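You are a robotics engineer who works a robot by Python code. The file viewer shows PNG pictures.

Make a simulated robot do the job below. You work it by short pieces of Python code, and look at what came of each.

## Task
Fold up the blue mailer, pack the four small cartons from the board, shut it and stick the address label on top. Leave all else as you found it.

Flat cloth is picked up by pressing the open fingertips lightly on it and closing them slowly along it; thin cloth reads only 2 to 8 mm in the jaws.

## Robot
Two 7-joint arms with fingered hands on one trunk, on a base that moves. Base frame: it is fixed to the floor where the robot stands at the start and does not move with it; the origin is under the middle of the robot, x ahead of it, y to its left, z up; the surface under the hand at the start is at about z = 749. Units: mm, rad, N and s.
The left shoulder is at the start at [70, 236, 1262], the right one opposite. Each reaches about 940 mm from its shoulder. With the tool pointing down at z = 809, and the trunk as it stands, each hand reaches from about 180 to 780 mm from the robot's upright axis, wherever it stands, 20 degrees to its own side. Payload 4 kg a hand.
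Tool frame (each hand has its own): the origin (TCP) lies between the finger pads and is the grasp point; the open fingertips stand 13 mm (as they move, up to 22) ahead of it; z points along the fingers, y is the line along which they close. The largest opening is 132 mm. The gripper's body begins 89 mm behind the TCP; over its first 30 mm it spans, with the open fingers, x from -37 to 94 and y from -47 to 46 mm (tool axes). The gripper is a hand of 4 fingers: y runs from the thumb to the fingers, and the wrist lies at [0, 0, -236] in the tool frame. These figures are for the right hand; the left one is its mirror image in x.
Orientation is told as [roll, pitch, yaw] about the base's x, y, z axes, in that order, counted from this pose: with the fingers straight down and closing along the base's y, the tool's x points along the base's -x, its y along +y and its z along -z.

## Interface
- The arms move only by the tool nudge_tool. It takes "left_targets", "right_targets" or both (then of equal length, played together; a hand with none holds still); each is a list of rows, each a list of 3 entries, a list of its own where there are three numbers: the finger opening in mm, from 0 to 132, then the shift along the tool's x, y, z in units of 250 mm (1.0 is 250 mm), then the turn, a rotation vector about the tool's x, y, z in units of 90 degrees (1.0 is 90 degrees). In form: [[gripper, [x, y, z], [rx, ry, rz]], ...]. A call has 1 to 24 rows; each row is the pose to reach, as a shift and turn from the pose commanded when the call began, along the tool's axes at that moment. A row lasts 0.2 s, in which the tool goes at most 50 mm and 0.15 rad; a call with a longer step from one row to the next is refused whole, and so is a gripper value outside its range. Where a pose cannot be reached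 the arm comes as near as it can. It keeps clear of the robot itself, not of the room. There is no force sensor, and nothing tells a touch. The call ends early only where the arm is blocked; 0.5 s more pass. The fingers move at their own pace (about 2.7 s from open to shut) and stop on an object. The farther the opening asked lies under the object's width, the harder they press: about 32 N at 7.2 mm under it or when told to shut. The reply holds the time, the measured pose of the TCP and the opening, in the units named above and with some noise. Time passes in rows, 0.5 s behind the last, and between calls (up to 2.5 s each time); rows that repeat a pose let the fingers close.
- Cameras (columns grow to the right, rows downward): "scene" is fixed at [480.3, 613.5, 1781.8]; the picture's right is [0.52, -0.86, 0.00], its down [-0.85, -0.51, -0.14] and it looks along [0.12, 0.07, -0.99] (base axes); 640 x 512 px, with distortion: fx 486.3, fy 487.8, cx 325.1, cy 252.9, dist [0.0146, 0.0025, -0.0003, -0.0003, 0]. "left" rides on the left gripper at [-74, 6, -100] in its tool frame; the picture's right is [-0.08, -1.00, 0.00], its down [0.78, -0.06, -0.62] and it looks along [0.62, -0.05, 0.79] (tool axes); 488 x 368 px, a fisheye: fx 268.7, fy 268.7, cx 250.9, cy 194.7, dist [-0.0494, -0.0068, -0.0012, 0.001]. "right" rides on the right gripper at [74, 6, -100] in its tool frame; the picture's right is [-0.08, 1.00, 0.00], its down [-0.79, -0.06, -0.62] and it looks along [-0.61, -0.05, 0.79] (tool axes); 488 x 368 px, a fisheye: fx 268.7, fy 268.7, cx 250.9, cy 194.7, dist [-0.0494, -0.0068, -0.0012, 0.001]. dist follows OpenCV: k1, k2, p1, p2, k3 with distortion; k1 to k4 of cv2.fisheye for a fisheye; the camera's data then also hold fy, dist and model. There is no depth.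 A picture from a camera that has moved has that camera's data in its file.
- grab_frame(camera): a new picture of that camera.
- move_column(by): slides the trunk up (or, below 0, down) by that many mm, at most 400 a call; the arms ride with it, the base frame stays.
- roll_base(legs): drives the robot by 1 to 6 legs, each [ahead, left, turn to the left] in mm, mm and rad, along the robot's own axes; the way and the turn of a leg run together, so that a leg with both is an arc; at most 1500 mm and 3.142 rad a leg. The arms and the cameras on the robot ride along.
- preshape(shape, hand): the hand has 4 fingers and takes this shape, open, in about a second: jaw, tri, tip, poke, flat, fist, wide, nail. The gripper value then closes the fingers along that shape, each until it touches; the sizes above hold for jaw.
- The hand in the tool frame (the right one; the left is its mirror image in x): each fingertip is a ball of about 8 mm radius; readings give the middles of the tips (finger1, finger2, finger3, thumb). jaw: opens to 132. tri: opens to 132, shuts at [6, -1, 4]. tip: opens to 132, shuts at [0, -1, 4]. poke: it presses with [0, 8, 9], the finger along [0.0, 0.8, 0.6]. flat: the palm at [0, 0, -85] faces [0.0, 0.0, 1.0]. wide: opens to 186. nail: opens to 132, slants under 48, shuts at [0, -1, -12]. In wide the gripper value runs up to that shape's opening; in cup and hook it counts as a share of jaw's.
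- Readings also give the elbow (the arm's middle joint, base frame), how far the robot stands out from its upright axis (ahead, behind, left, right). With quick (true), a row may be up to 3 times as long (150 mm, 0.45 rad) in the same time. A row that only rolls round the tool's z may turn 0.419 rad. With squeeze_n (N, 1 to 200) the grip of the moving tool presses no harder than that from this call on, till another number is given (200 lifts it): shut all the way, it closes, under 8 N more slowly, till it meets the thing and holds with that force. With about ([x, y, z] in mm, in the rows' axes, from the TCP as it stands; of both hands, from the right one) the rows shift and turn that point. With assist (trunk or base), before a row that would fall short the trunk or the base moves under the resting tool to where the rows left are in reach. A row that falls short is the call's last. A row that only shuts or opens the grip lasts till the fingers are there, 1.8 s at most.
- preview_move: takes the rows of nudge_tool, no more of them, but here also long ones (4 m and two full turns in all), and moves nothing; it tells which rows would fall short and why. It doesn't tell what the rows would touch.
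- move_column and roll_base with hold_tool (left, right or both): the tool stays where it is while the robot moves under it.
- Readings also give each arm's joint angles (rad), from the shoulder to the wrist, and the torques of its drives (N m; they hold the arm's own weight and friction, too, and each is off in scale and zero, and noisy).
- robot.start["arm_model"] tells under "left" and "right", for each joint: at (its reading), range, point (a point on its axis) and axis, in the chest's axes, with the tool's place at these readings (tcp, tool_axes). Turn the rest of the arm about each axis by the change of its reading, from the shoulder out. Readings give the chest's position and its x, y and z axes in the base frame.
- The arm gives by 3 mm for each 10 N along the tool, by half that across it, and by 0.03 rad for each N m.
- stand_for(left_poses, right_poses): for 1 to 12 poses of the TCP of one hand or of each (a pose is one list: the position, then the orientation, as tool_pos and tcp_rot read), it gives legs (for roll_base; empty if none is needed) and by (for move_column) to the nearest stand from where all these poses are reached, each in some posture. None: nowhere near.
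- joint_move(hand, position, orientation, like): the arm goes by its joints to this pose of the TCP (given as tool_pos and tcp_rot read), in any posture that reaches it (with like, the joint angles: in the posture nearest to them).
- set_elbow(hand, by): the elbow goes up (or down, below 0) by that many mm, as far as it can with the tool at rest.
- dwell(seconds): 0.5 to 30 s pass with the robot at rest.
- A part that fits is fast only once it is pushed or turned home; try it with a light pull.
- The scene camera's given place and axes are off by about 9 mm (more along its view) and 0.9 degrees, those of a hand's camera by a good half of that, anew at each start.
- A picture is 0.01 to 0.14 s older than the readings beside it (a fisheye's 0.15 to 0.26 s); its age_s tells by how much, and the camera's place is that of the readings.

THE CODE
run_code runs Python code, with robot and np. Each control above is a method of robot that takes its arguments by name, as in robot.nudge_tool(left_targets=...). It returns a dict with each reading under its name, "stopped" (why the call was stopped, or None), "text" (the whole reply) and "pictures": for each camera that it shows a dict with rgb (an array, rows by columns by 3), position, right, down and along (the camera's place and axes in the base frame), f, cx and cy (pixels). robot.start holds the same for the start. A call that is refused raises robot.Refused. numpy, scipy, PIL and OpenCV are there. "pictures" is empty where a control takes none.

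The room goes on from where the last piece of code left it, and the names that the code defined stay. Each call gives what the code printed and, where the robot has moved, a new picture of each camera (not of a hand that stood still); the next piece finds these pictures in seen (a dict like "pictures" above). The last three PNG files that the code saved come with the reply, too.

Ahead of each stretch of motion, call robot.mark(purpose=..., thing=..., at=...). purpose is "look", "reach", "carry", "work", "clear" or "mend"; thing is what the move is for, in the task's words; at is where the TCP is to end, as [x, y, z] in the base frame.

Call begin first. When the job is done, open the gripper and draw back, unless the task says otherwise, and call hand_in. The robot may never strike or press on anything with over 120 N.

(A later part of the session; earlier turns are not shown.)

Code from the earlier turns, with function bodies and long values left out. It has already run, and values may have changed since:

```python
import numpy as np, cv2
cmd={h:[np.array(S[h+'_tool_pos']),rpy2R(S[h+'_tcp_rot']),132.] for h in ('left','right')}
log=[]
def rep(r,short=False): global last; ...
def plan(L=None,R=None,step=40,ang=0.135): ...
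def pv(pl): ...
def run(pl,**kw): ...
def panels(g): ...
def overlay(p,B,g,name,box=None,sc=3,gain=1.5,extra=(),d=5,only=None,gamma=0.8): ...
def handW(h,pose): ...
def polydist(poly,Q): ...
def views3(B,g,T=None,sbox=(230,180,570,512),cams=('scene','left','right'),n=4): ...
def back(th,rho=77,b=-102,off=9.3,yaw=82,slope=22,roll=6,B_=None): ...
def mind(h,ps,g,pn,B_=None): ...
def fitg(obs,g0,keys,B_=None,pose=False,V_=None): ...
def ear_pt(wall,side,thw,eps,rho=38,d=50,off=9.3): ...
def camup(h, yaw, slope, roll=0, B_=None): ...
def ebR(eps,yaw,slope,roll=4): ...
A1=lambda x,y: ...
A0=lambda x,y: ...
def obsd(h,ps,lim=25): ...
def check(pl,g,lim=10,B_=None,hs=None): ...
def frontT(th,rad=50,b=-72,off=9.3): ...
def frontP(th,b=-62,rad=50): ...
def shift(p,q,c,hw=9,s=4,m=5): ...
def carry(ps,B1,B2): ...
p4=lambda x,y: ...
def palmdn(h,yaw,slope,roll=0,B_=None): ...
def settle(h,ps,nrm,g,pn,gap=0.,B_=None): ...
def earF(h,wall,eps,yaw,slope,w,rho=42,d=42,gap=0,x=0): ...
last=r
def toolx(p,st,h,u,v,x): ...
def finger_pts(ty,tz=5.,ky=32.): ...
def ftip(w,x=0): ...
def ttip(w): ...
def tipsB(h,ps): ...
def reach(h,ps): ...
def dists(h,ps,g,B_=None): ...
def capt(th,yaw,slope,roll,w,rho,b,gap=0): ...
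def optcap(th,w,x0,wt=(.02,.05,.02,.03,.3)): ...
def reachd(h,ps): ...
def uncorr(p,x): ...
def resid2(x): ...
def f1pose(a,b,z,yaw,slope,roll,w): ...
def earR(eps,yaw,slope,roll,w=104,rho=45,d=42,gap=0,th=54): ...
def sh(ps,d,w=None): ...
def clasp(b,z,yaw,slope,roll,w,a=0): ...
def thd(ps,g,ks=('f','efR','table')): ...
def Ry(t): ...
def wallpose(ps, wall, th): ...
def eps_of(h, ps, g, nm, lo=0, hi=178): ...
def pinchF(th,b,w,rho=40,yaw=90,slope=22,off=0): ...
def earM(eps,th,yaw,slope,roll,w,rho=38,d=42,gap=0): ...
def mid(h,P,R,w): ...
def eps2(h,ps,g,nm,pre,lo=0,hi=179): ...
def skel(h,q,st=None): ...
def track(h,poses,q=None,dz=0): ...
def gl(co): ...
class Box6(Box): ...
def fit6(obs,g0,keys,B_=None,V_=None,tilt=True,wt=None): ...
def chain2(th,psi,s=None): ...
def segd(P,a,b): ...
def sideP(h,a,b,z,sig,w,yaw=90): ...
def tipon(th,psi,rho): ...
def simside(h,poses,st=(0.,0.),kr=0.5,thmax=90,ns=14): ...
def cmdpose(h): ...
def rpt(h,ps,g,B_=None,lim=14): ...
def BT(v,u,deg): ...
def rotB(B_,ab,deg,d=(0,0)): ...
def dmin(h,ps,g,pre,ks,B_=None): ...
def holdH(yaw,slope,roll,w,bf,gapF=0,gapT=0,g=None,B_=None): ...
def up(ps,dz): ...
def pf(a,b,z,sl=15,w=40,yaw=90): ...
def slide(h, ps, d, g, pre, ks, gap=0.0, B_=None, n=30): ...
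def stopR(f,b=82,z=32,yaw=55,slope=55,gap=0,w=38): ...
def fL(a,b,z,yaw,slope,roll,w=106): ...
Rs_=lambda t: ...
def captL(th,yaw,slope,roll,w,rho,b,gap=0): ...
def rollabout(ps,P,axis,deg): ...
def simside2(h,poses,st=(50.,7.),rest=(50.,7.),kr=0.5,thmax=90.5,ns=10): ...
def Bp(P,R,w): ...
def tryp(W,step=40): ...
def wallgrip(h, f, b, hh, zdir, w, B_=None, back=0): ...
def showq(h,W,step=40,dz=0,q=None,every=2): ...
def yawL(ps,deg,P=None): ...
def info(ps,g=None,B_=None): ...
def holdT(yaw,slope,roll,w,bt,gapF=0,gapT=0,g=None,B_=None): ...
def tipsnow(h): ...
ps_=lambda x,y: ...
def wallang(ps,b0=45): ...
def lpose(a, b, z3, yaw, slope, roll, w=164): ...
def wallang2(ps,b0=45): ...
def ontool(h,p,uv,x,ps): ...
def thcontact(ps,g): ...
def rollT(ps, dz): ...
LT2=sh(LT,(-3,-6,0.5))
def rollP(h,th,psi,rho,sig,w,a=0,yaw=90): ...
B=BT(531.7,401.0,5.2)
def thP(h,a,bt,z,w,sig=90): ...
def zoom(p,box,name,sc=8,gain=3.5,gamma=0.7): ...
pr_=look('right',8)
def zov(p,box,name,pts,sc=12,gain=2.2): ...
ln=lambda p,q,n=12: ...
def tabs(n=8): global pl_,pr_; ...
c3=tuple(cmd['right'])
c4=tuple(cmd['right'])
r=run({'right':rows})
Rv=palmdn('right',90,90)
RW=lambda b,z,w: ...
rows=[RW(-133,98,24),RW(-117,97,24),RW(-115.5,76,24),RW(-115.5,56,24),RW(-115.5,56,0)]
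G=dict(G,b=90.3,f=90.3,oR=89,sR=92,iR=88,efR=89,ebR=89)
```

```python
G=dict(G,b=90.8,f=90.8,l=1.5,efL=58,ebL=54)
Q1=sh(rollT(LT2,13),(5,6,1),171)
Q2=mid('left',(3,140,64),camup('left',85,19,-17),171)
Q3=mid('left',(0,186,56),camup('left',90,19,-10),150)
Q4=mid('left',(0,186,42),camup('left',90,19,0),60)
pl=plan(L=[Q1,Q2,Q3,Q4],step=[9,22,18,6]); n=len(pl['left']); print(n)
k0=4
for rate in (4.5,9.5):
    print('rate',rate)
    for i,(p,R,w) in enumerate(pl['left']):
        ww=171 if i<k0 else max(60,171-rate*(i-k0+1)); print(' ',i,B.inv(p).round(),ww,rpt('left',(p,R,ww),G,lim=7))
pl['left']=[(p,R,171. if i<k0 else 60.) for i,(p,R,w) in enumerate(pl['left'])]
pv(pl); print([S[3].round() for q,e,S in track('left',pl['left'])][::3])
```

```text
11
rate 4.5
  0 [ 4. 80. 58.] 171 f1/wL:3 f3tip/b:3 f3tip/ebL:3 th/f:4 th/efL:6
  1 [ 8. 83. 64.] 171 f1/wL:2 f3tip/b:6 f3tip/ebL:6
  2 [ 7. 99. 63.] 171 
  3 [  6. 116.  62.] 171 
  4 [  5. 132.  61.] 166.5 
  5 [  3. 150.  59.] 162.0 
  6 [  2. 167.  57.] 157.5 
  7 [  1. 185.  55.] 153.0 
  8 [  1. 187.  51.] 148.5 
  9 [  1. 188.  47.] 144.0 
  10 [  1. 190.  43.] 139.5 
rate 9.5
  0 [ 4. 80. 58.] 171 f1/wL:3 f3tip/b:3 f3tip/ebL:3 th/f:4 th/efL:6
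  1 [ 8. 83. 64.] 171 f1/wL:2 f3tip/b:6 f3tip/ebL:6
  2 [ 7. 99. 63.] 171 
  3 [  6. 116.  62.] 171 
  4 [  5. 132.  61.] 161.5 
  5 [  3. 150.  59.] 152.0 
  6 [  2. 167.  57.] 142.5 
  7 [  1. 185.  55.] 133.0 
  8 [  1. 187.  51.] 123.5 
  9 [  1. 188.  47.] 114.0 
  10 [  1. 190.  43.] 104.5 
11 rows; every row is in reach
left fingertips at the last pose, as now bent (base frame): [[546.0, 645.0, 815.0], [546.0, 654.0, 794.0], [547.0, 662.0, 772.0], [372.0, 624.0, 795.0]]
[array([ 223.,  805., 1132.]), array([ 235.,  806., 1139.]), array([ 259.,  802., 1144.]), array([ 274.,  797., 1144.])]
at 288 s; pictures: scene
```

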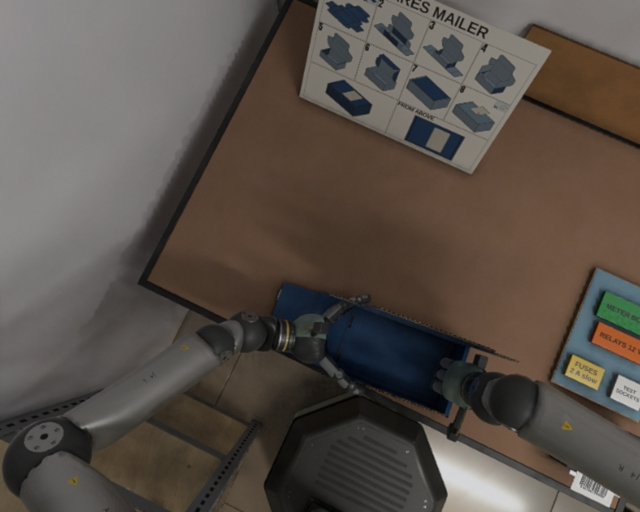

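```python
Q3=mid('left',(0,176,56),camup('left',90,19,-10),150); Q4=mid('left',(0,176,41),camup('left',90,19,0),60)
pl=plan(L=[Q1,Q2,Q3,Q4],step=[9,22,14,5]); pl['left']=[(p,R,171. if i<3 else 60.) for i,(p,R,w) in enumerate(pl['left'])]
assert not any(rpt('left',(p,R,max(60,171-9.5*(i-2))),G,lim=4) for i,(p,R,w) in enumerate(pl['left']) if i>=3)
robot.mark(purpose='reach',thing='left ears of the mailer',at=Q4[0].round().tolist())
run(pl); print(tipsnow('left').round())
V=views3(B,G,sbox=(230,150,570,482))
```

```text
Traceback (most recent call last):
  File "code246", line 4, in <module>
    assert not any(rpt('left',(p,R,max(60,171-9.5*(i-2))),G,lim=4) for i,(p,R,w) in enumerate(pl['left']) if i>=3)
           ^^^^^^^^^^^^^^^^^^^^^^^^^^^^^^^^^^^^^^^^^^^^^^^^^^^^^^^^^^^^^^^^^^^^^^^^^^^^^^^^^^^^^^^^^^^^^^^^^^^^^^^
AssertionError
at 288 s; pictures: none, as the robot has not moved
```

```python
print([(i,rpt('left',(p,R,max(60,171-9.5*(i-2))),G,lim=6)) for i,(p,R,w) in enumerate(pl['left']) if i>=3])
Q3=mid('left',(0,178,57),camup('left',90,19,-10),150); Q4=mid('left',(0,178,42),camup('left',90,19,0),60)
pl=plan(L=[Q1,Q2,Q3,Q4],step=[9,22,14,5]); pl['left']=[(p,R,171. if i<4 else 60.) for i,(p,R,w) in enumerate(pl['left'])]
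bad=[(i,rpt('left',(p,R,max(60,171-9.5*(i-3))),G,lim=4)) for i,(p,R,w) in enumerate(pl['left']) if i>=4]; print(bad); assert not any(b_ for i,b_ in bad)
robot.mark(purpose='reach',thing='left ears of the mailer',at=Q4[0].round().tolist())
run(pl); print(tipsnow('left').round())
V=views3(B,G,sbox=(230,150,570,482))
```

```text
[(3, ''), (4, 'thtip/f:4 thtip/efL:4'), (5, ''), (6, ''), (7, ''), (8, ''), (9, ''), (10, ''), (11, '')]
[(4, ''), (5, ''), (6, ''), (7, ''), (8, ''), (9, ''), (10, ''), (11, '')]
t 291.1 stopped None
  >> left joints allow a turn about the tool's z of: [5.934, -1.745]
  left pos [461.  627.4 792.8] err [-0.5  0.6  0. ] rot err [-0.004  0.    -0.004] w 66.7 elbow [ 198.  820. 1143.] q [ 0.7   1.17 -1.45  1.25 -0.58  1.14  1.81]
  right pos [514.6 335.7 803.5] err [0.5 1.9 4.2] rot err [0.003 0.001 0.001] w 7.3 elbow [ 516.   70. 1229.] q [ 1.5   0.07 -1.96  1.62 -1.17 -0.09  1.46]
[[-23.  39.   6.]
 [  0.  38.   5.]
 [ 23.  39.   6.]
 [  0. -43.   5.]]
at 291 s; pictures: scene, left, a.png, b.png, c.png
```

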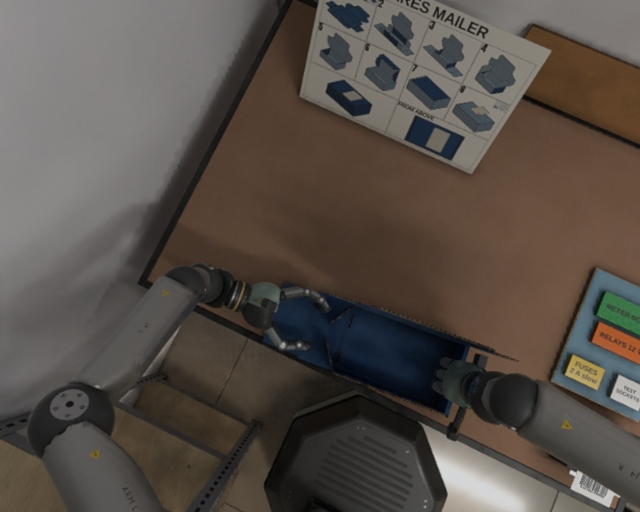

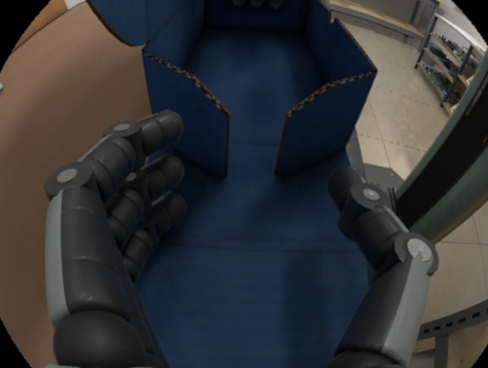

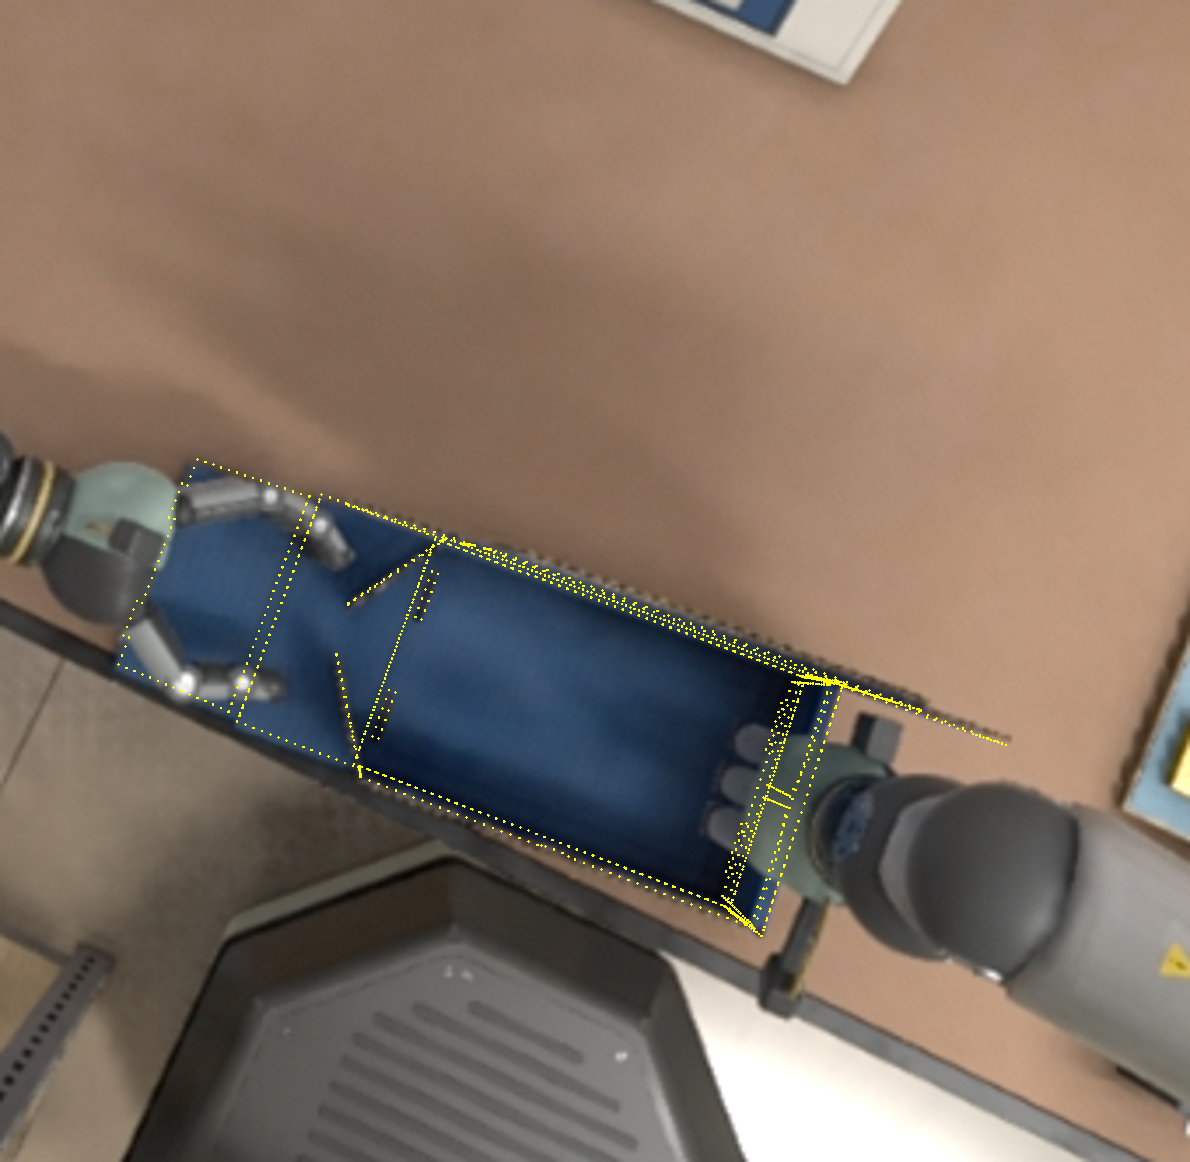

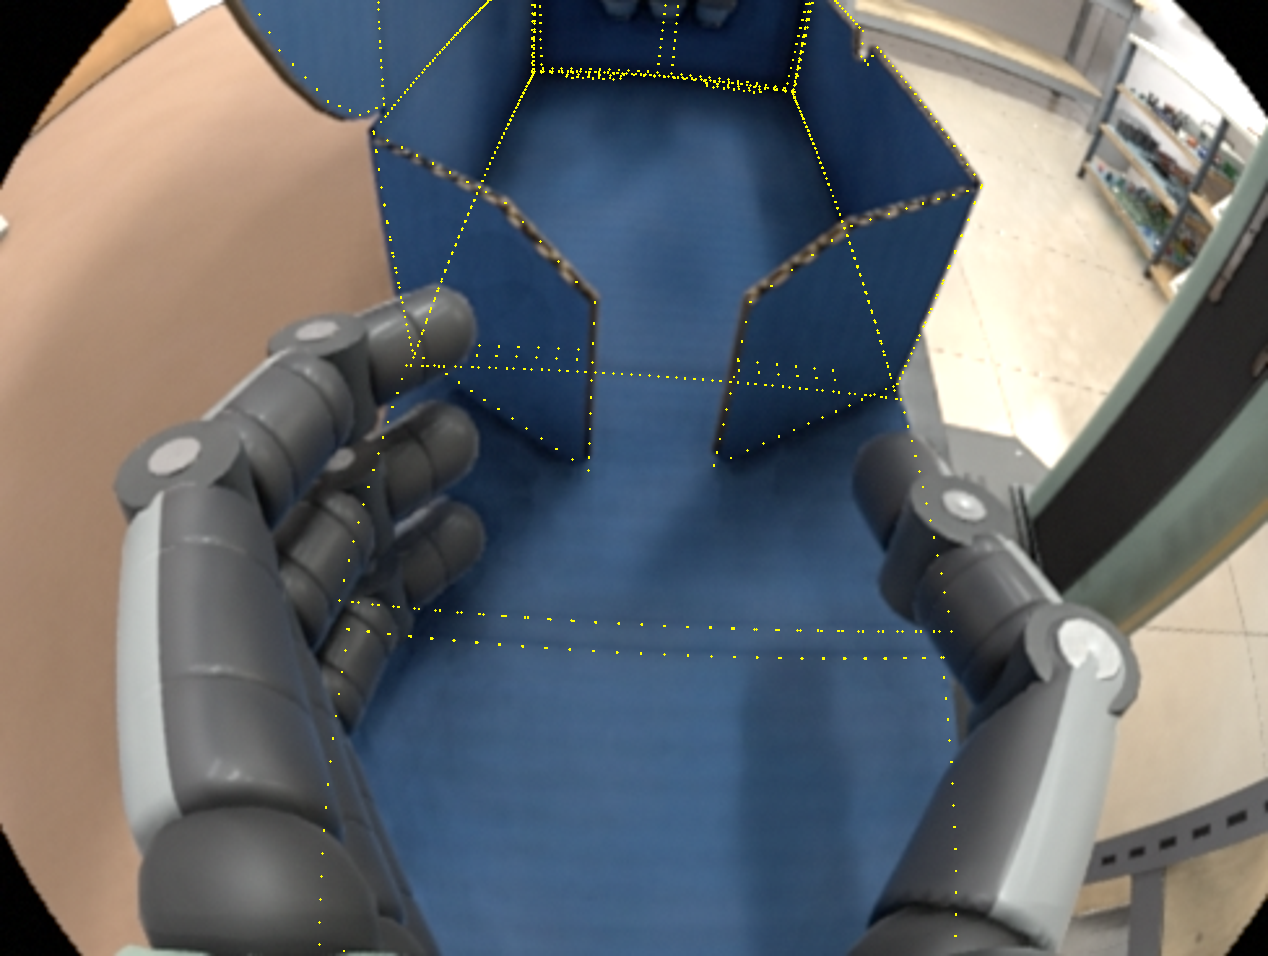

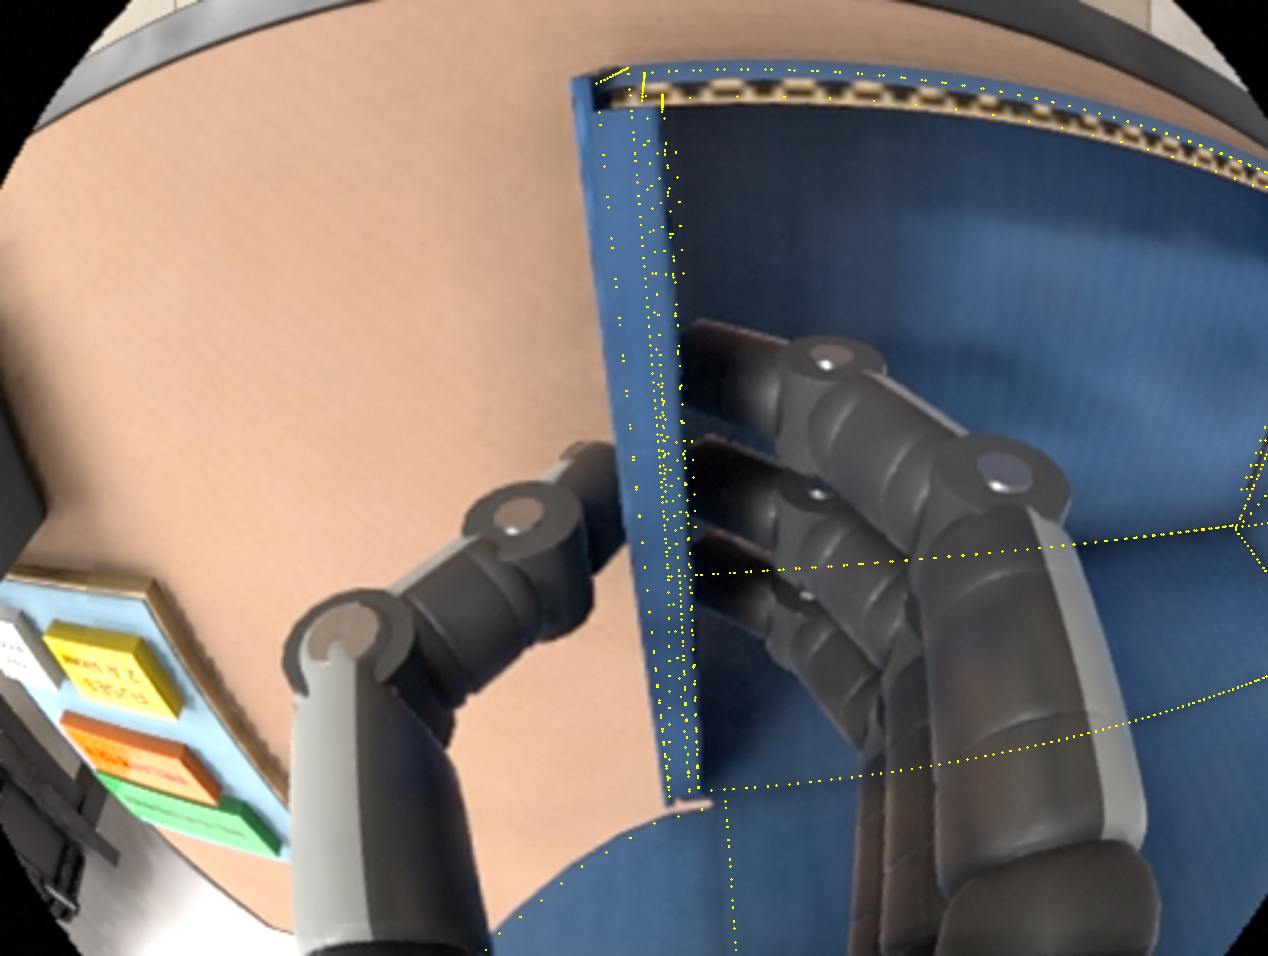

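```python
Re=camup('left',90,19,0)
E=lambda b,z,w,a=0:mid('left',(a,b,z),Re,w)
pl=plan(L=[E(150,40,60),E(113,44,60)],step=[20,8])
robot.mark(purpose='work',thing='left ears of the mailer',at=pl['left'][-1][0].round().tolist())
run(pl); print(last['left_fingertips'])
V=views3(B,dict(G,efL=108,ebL=120),sbox=(230,150,570,482),cams=('scene','left'))
```

```text
t 293.1 stopped None
  >> left joints allow a turn about the tool's z of: [5.585, -1.571]
  left pos [472.6 563.9 794.9] err [-0.6  1.   0.1] rot err [-0.004  0.    -0.004] w 59.6 elbow [ 192.  815. 1128.] q [ 0.6   1.15 -1.32  1.41 -0.53  0.97  1.91]
  right pos [514.7 335.7 803.5] err [0.6 1.9 4.2] rot err [0.003 0.001 0.001] w 7.3 elbow [ 516.   70. 1229.] q [ 1.5   0.07 -1.96  1.62 -1.17 -0.09  1.46]
[[-23.5, 37.8, 5.3], [0.1, 37.0, 4.4], [23.7, 38.3, 5.3], [0.0, -39.1, 3.9]]
at 293 s; pictures: scene, left, a.png, b.png
```

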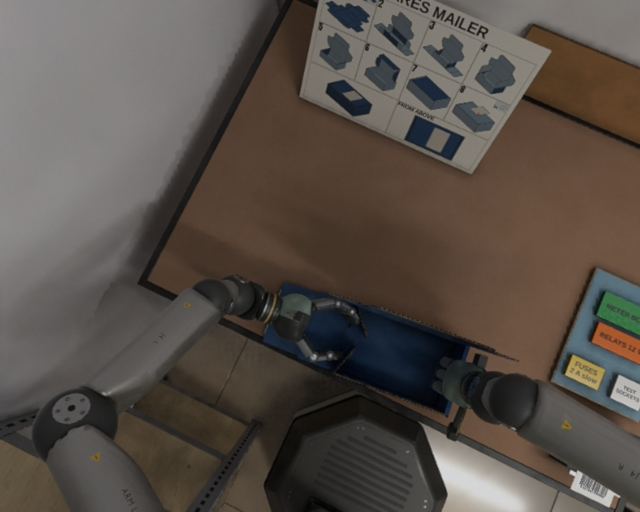

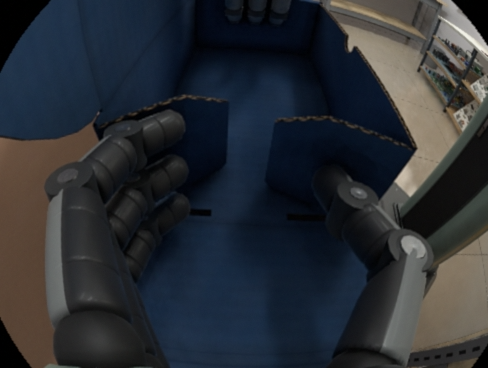

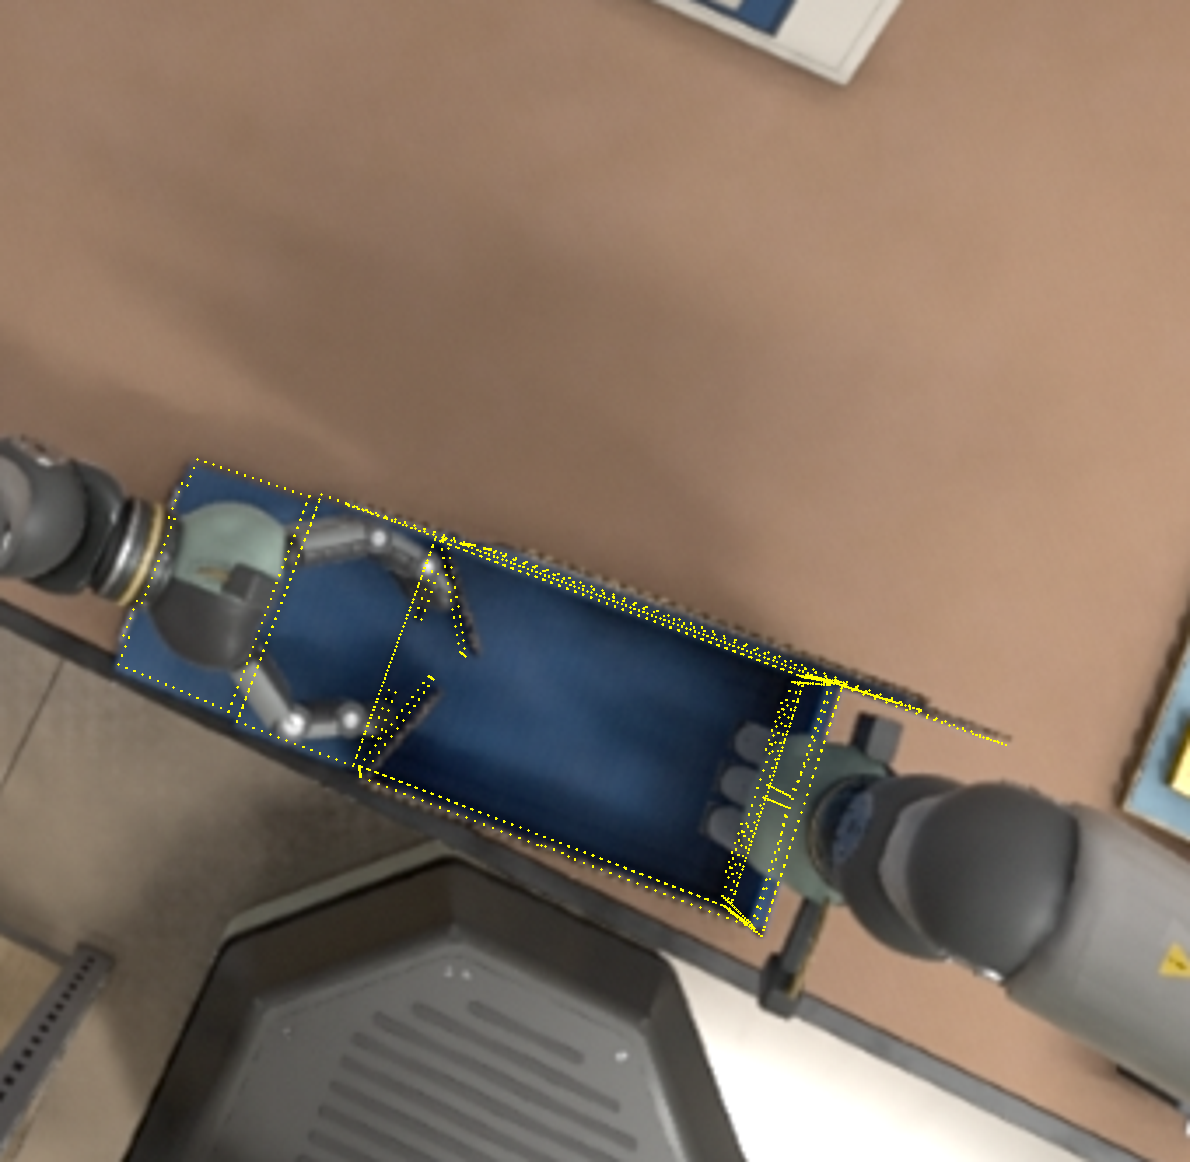

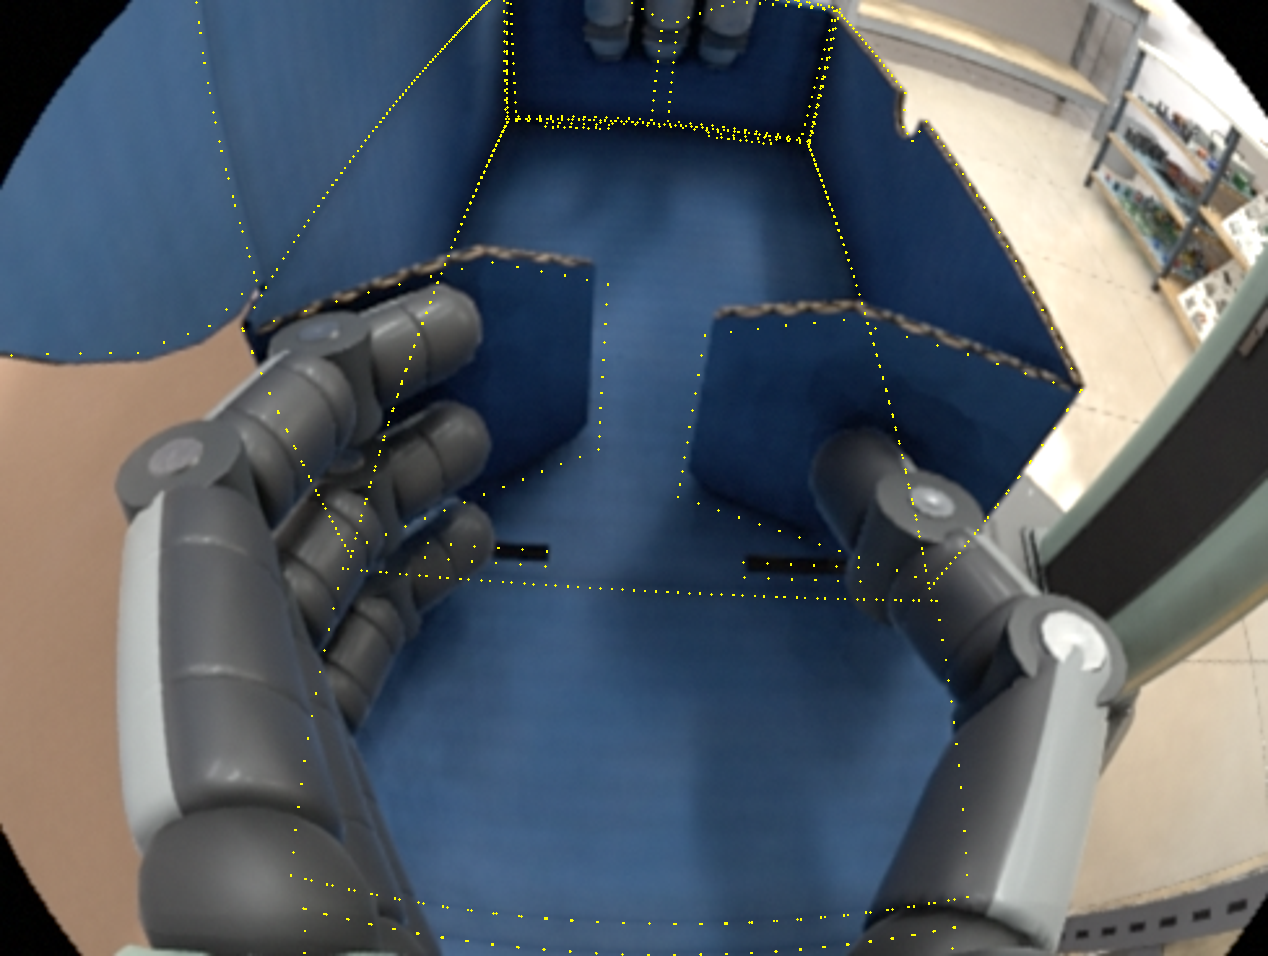

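```python
def earang(ps):
    n,C,r_=handW('left',ps); n=np.array(n); Q=B.inv(C); out=[]
    for k,pre in (('efL','th'),('ebL','f')):
        m=np.char.startswith(n,pre)
        for e in range(179,60,-1):
            if (polydist(panels({**G,k:e})[k],Q[m])-r_[m]-1.3).min()<0: break
        out.append(e+1)
    return out
print(earang(cmd['left']))
for b,w in ((80,60),(72,60),(72,72),(66,72),(66,78),(72,80),(60,72)):
    ps=E(b,42,w); print(b,w,earang(ps),rpt('left',ps,{**G,'efL':179,'ebL':179},lim=9))
```

```text
[110, 124]
80 60 [149, 158] f1/wL:4 f1/b:6 f1/ebL:6 f1/l:7
72 60 [154, 163] f1/wL:4 f1/b:5 f1/ebL:6 f1/l:6 th/efL:8 th/f:8
72 72 [160, 170] f1/wL:2 f1/l:3 f1/b:3 f2/ebL:3 th/efL:6 th/f:6
66 72 [163, 172] f1/wL:2 f1/l:2 f2/b:3 f2/ebL:3 th/efL:4 th/f:4
66 78 [166, 174] f1/wL:2 f1/l:2 f2/b:2 f2/ebL:2 th/efL:4 th/f:4
72 80 [165, 174] f1/wL:1 f1/l:2 f2/b:2 f2/ebL:2 th/efL:5 th/f:5
60 72 [165, 173] f1/l:2 f2/ebL:2 f2/b:2 f1/wL:2 th/efL:4 th/f:4
at 293 s; pictures: none, as the robot has not moved
```

```python
P1=E(68,42,70,-4); print(earang(P1))
pl=plan(L=[E(85,43,60,-3),P1],step=[14,9]); pl['left']=[(p,R,60. if i<2 else 70.) for i,(p,R,w) in enumerate(pl['left'])]
robot.mark(purpose='work',thing='left ears of the mailer',at=P1[0].round().tolist())
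r=run(pl); print(last['left_fingertips'])
assert not r['stopped']
r=robot.dwell(seconds=2.5); rep(r)
V=views3(B,dict(G,efL=165,ebL=166),sbox=(230,150,570,482),cams=('scene','left'))
```

```text
[168, 164]
t 295.5 stopped None
  >> left joints allow a turn about the tool's z of: [5.585, -1.571]
  left pos [478.3 516.5 793.1] err [ 0.9 -1.4  0.3] rot err [-0.005  0.001 -0.004] w 59.9 elbow [ 197.  813. 1120.] q [ 0.6   1.13 -1.34  1.5  -0.44  0.86  2.  ]
  right pos [515.  335.7 803.5] err [0.9 1.9 4.2] rot err [ 0.003 -0.001 -0.   ] w 7.2 elbow [ 514.   72. 1233.] q [ 1.52  0.07 -1.98  1.62 -1.15 -0.07  1.47]
[[-23.2, 39.3, 4.9], [-0.2, 39.7, 5.6], [23.6, 40.1, 4.3], [-0.6, -38.5, 3.0]]
t 298.3 stopped None
  left pos [478.3 516.7 792.9] err [ 0.9 -1.2  0.1] rot err [-0.005  0.001 -0.004] w 66.0 elbow [ 197.  813. 1120.] q [ 0.6   1.13 -1.34  1.5  -0.44  0.86  2.  ]
  right pos [515.  335.8 803.5] err [0.9 2.  4.2] rot err [ 0.003 -0.001 -0.   ] w 7.2 elbow [ 517.   78. 1234.] q [ 1.52  0.07 -1.98  1.62 -1.15 -0.07  1.47]
at 298 s; pictures: scene, left, a.png, b.png
```

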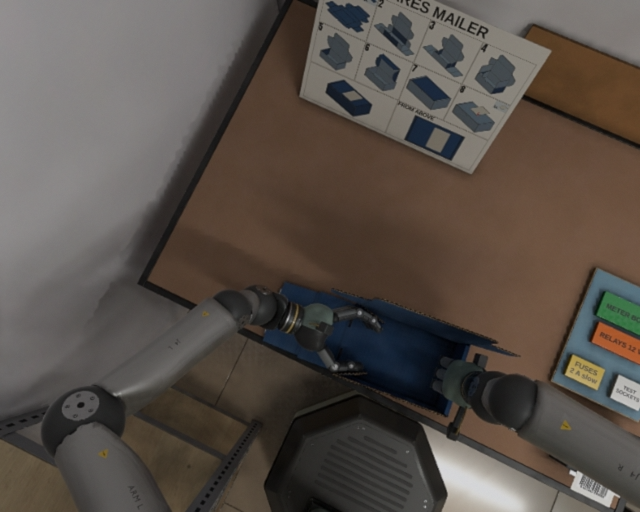

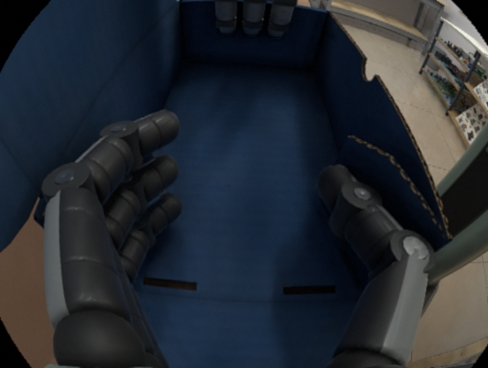

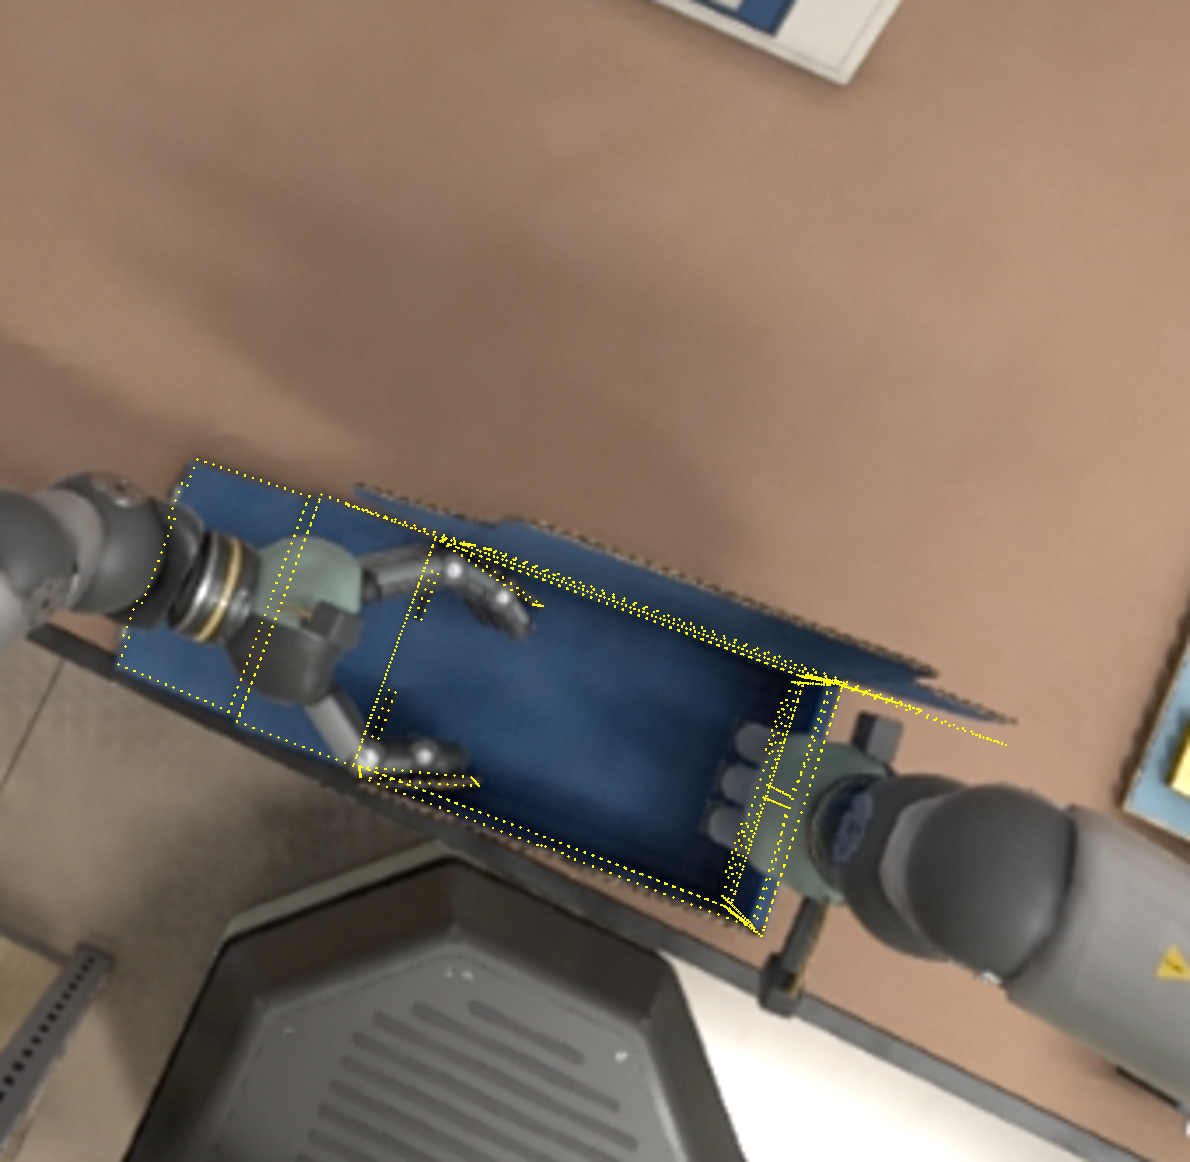

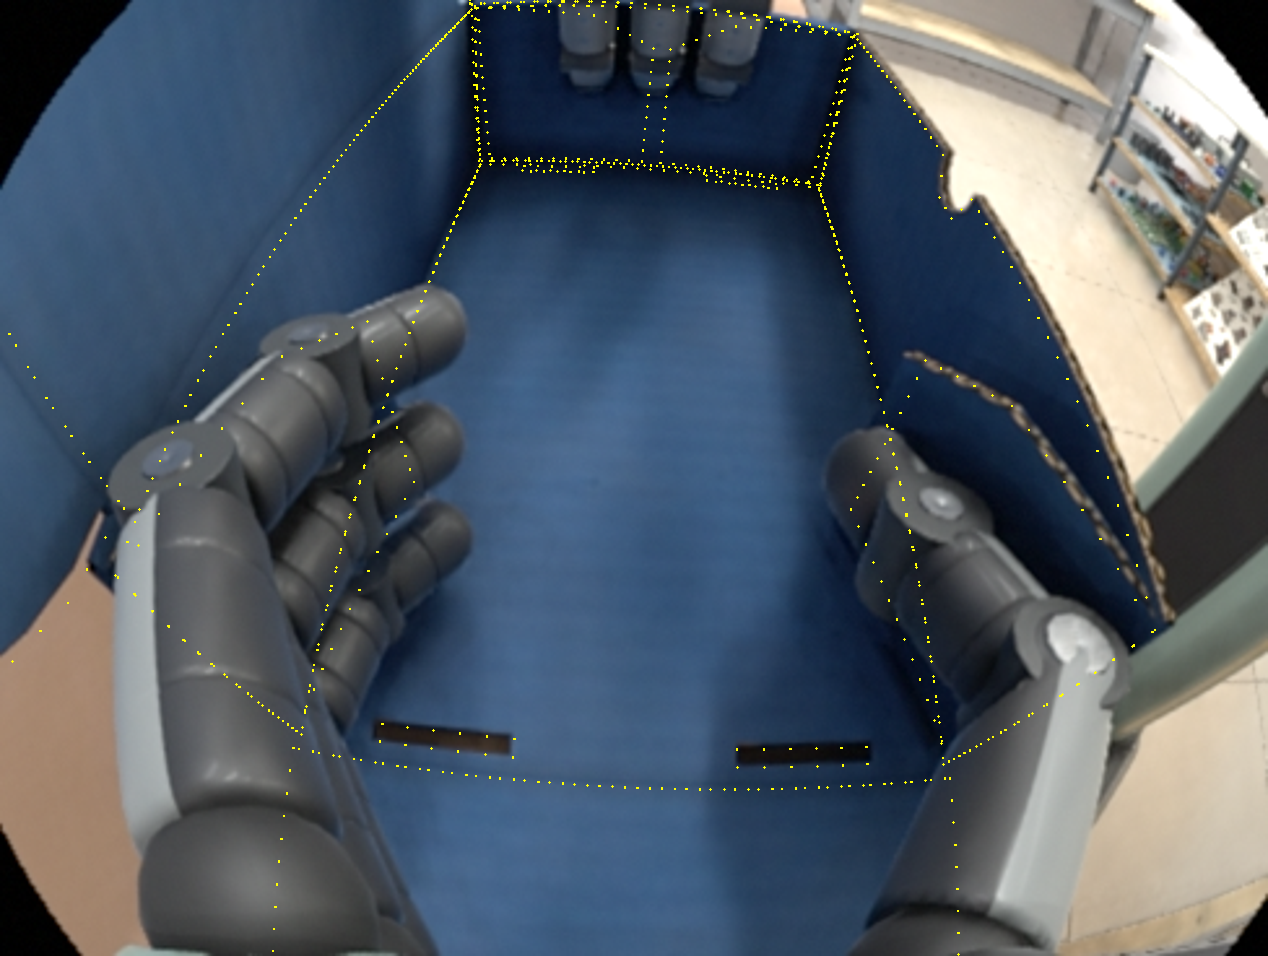

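```python
pl=plan(L=[E(110,43,56,-2),E(165,50,52)],step=[16,28]); pl['left']=[(p,R,52.) for p,R,w in pl['left']]
robot.mark(purpose='clear',thing='left ears of the mailer',at=pl['left'][-1][0].round().tolist())
r=run(pl)
V=views3(B,dict(G,efL=90,ebL=90,b=88,f=89),sbox=(230,150,570,482),cams=('scene','left'))
```

```text
t 299.9 stopped None
  >> left joints allow a turn about the tool's z of: [5.76, -1.745]
  left pos [466.  612.7 800.9] err [ 2.2 -1.3  0.1] rot err [-0.003  0.001 -0.003] w 49.7 elbow [ 193.  821. 1144.] q [ 0.68  1.19 -1.41  1.32 -0.57  1.1   1.85]
  right pos [515.1 335.9 803.5] err [1.  2.1 4.2] rot err [ 0.003 -0.001 -0.   ] w 7.2 elbow [ 515.   76. 1231.] q [ 1.52  0.07 -1.98  1.62 -1.15 -0.07  1.47]
at 300 s; pictures: scene, left, a.png, b.png
```

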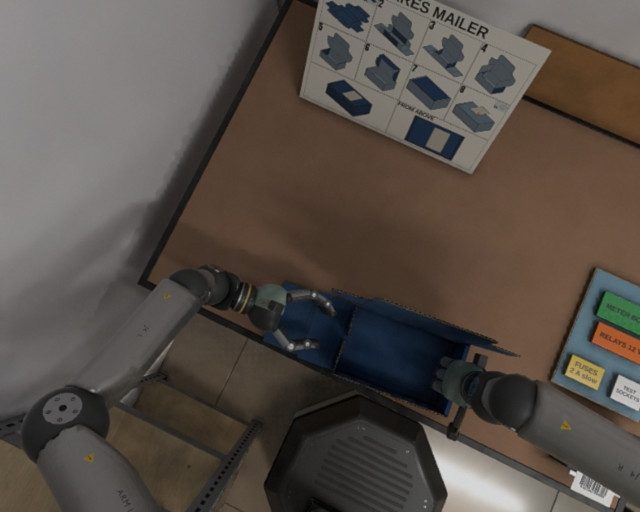

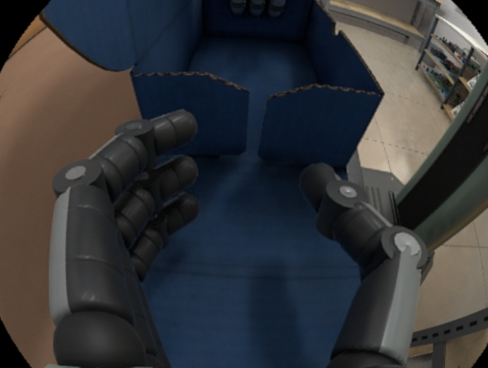

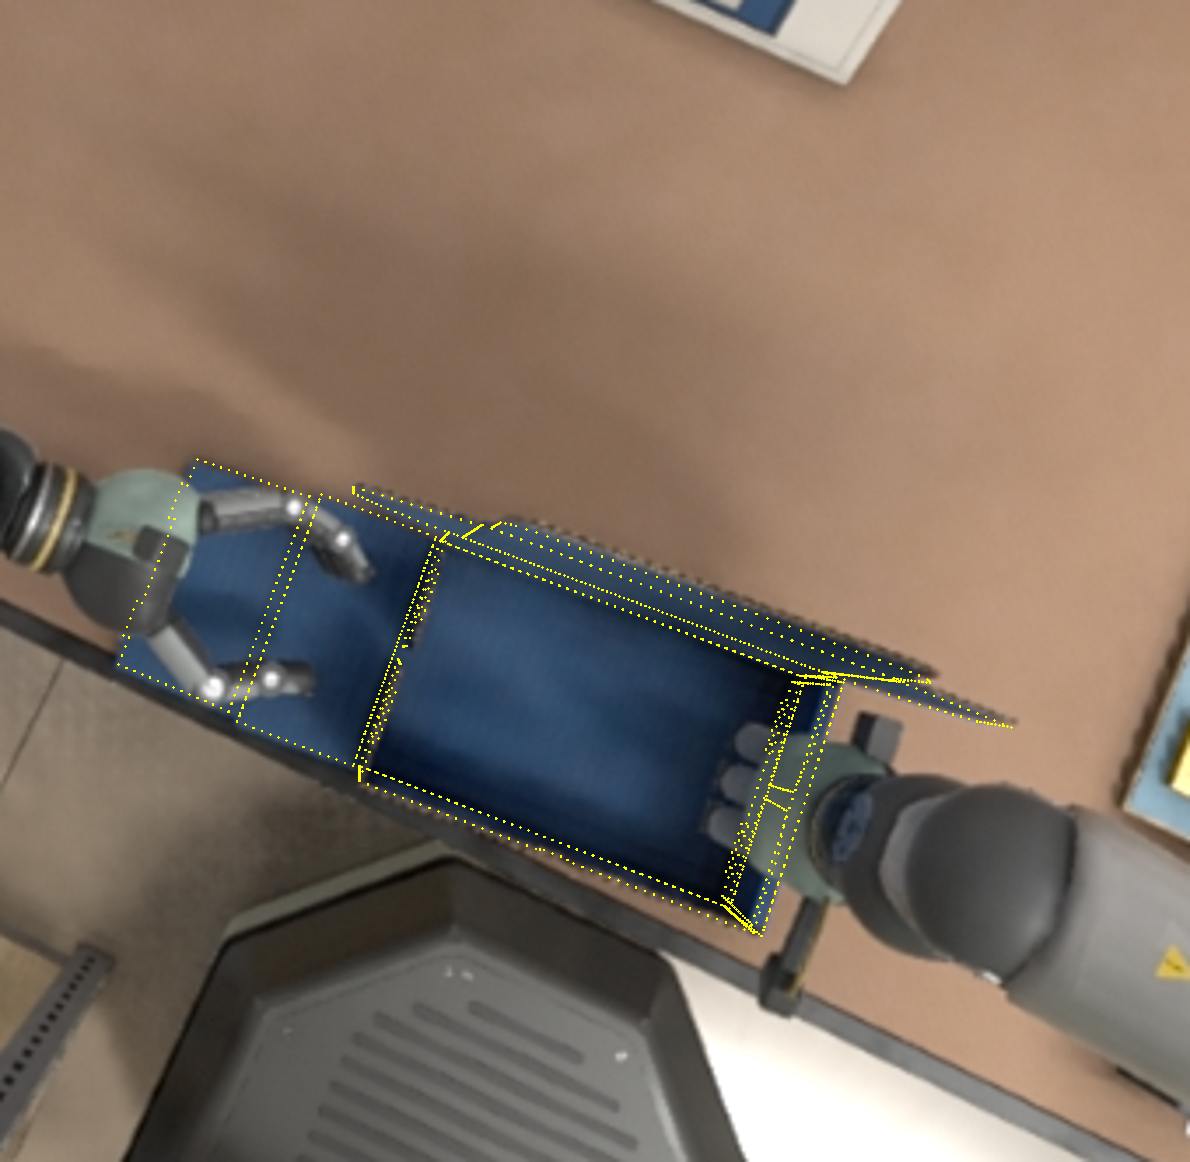

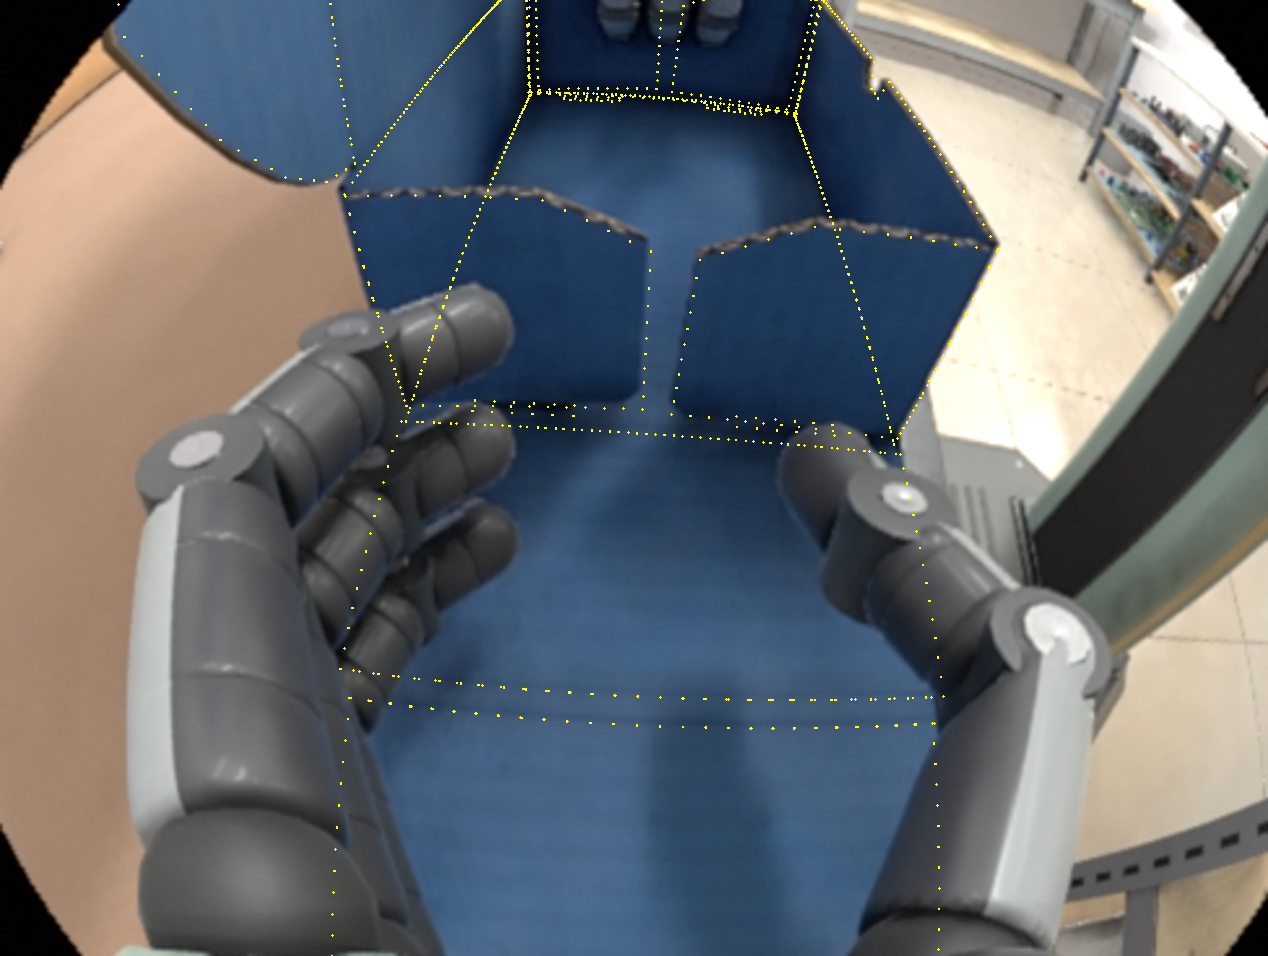

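```python
import inspect
G.update(efL=90,ebL=90,b=88,f=89)
V=views3(B,G,sbox=(230,150,570,482))
print(B.o,B.R)
print(last['text'])
```

```text
[493.32426061 447.36681134 749.3       ] [[ 0.98363442 -0.1801758   0.        ]
 [ 0.1801758   0.98363442  0.        ]
 [ 0.          0.          1.        ]]
time_s: 299.9
left_tool_pos: [466.0, 612.7, 800.9]
left_tcp_rot: [-0.006, -1.242, -1.387]
left_width: 49.7
left_shape: wide
left_fingertips: [[-23.0, 34.4, 5.5], [0.1, 34.2, 6.3], [23.6, 34.3, 6.1], [-0.2, -35.2, 4.0]]
left_joint angles: [0.681, 1.192, -1.408, 1.321, -0.569, 1.096, 1.854]
left_joint torques: [15.0, 8.85, 7.39, 1.68, 0.53, 1.02, -0.09]
left_elbow: [192.7, 821.1, 1144.1]
right_tool_pos: [515.1, 335.9, 803.5]
right_tcp_rot: [0.003, -0.002, 0.181]
right_width: 7.2
right_shape: wide
right_fingertips: [[23.2, 8.8, 5.6], [0.1, 9.2, 5.6], [-23.2, 9.2, 5.2], [-0.5, -12.3, 1.5]]
right_joint angles: [1.522, 0.066, -1.983, 1.623, -1.152, -0.073, 1.471]
right_joint torques: [15.75, -0.49, 5.74, 0.11, 0.77, -0.42, 0.23]
right_elbow: [514.9, 75.9, 1231.1]
left joints allow a turn about the tool's z of: [5.76, -1.745]
trunk travel left (down, up): [-743.0, 197.0]
robot x, y, heading: [74.9, 265.5, 0.103]
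stands out: [495.0, 288.0, 615.0, 305.0]
chest position: [80.7, 262.4, 1263.6]
chest axes: [[0.995, 0.1001, -0.0024], [-0.1001, 0.995, -0.0016], [0.0022, 0.0018, 1.0]]
at 300 s; pictures: a.png, b.png, c.png
```

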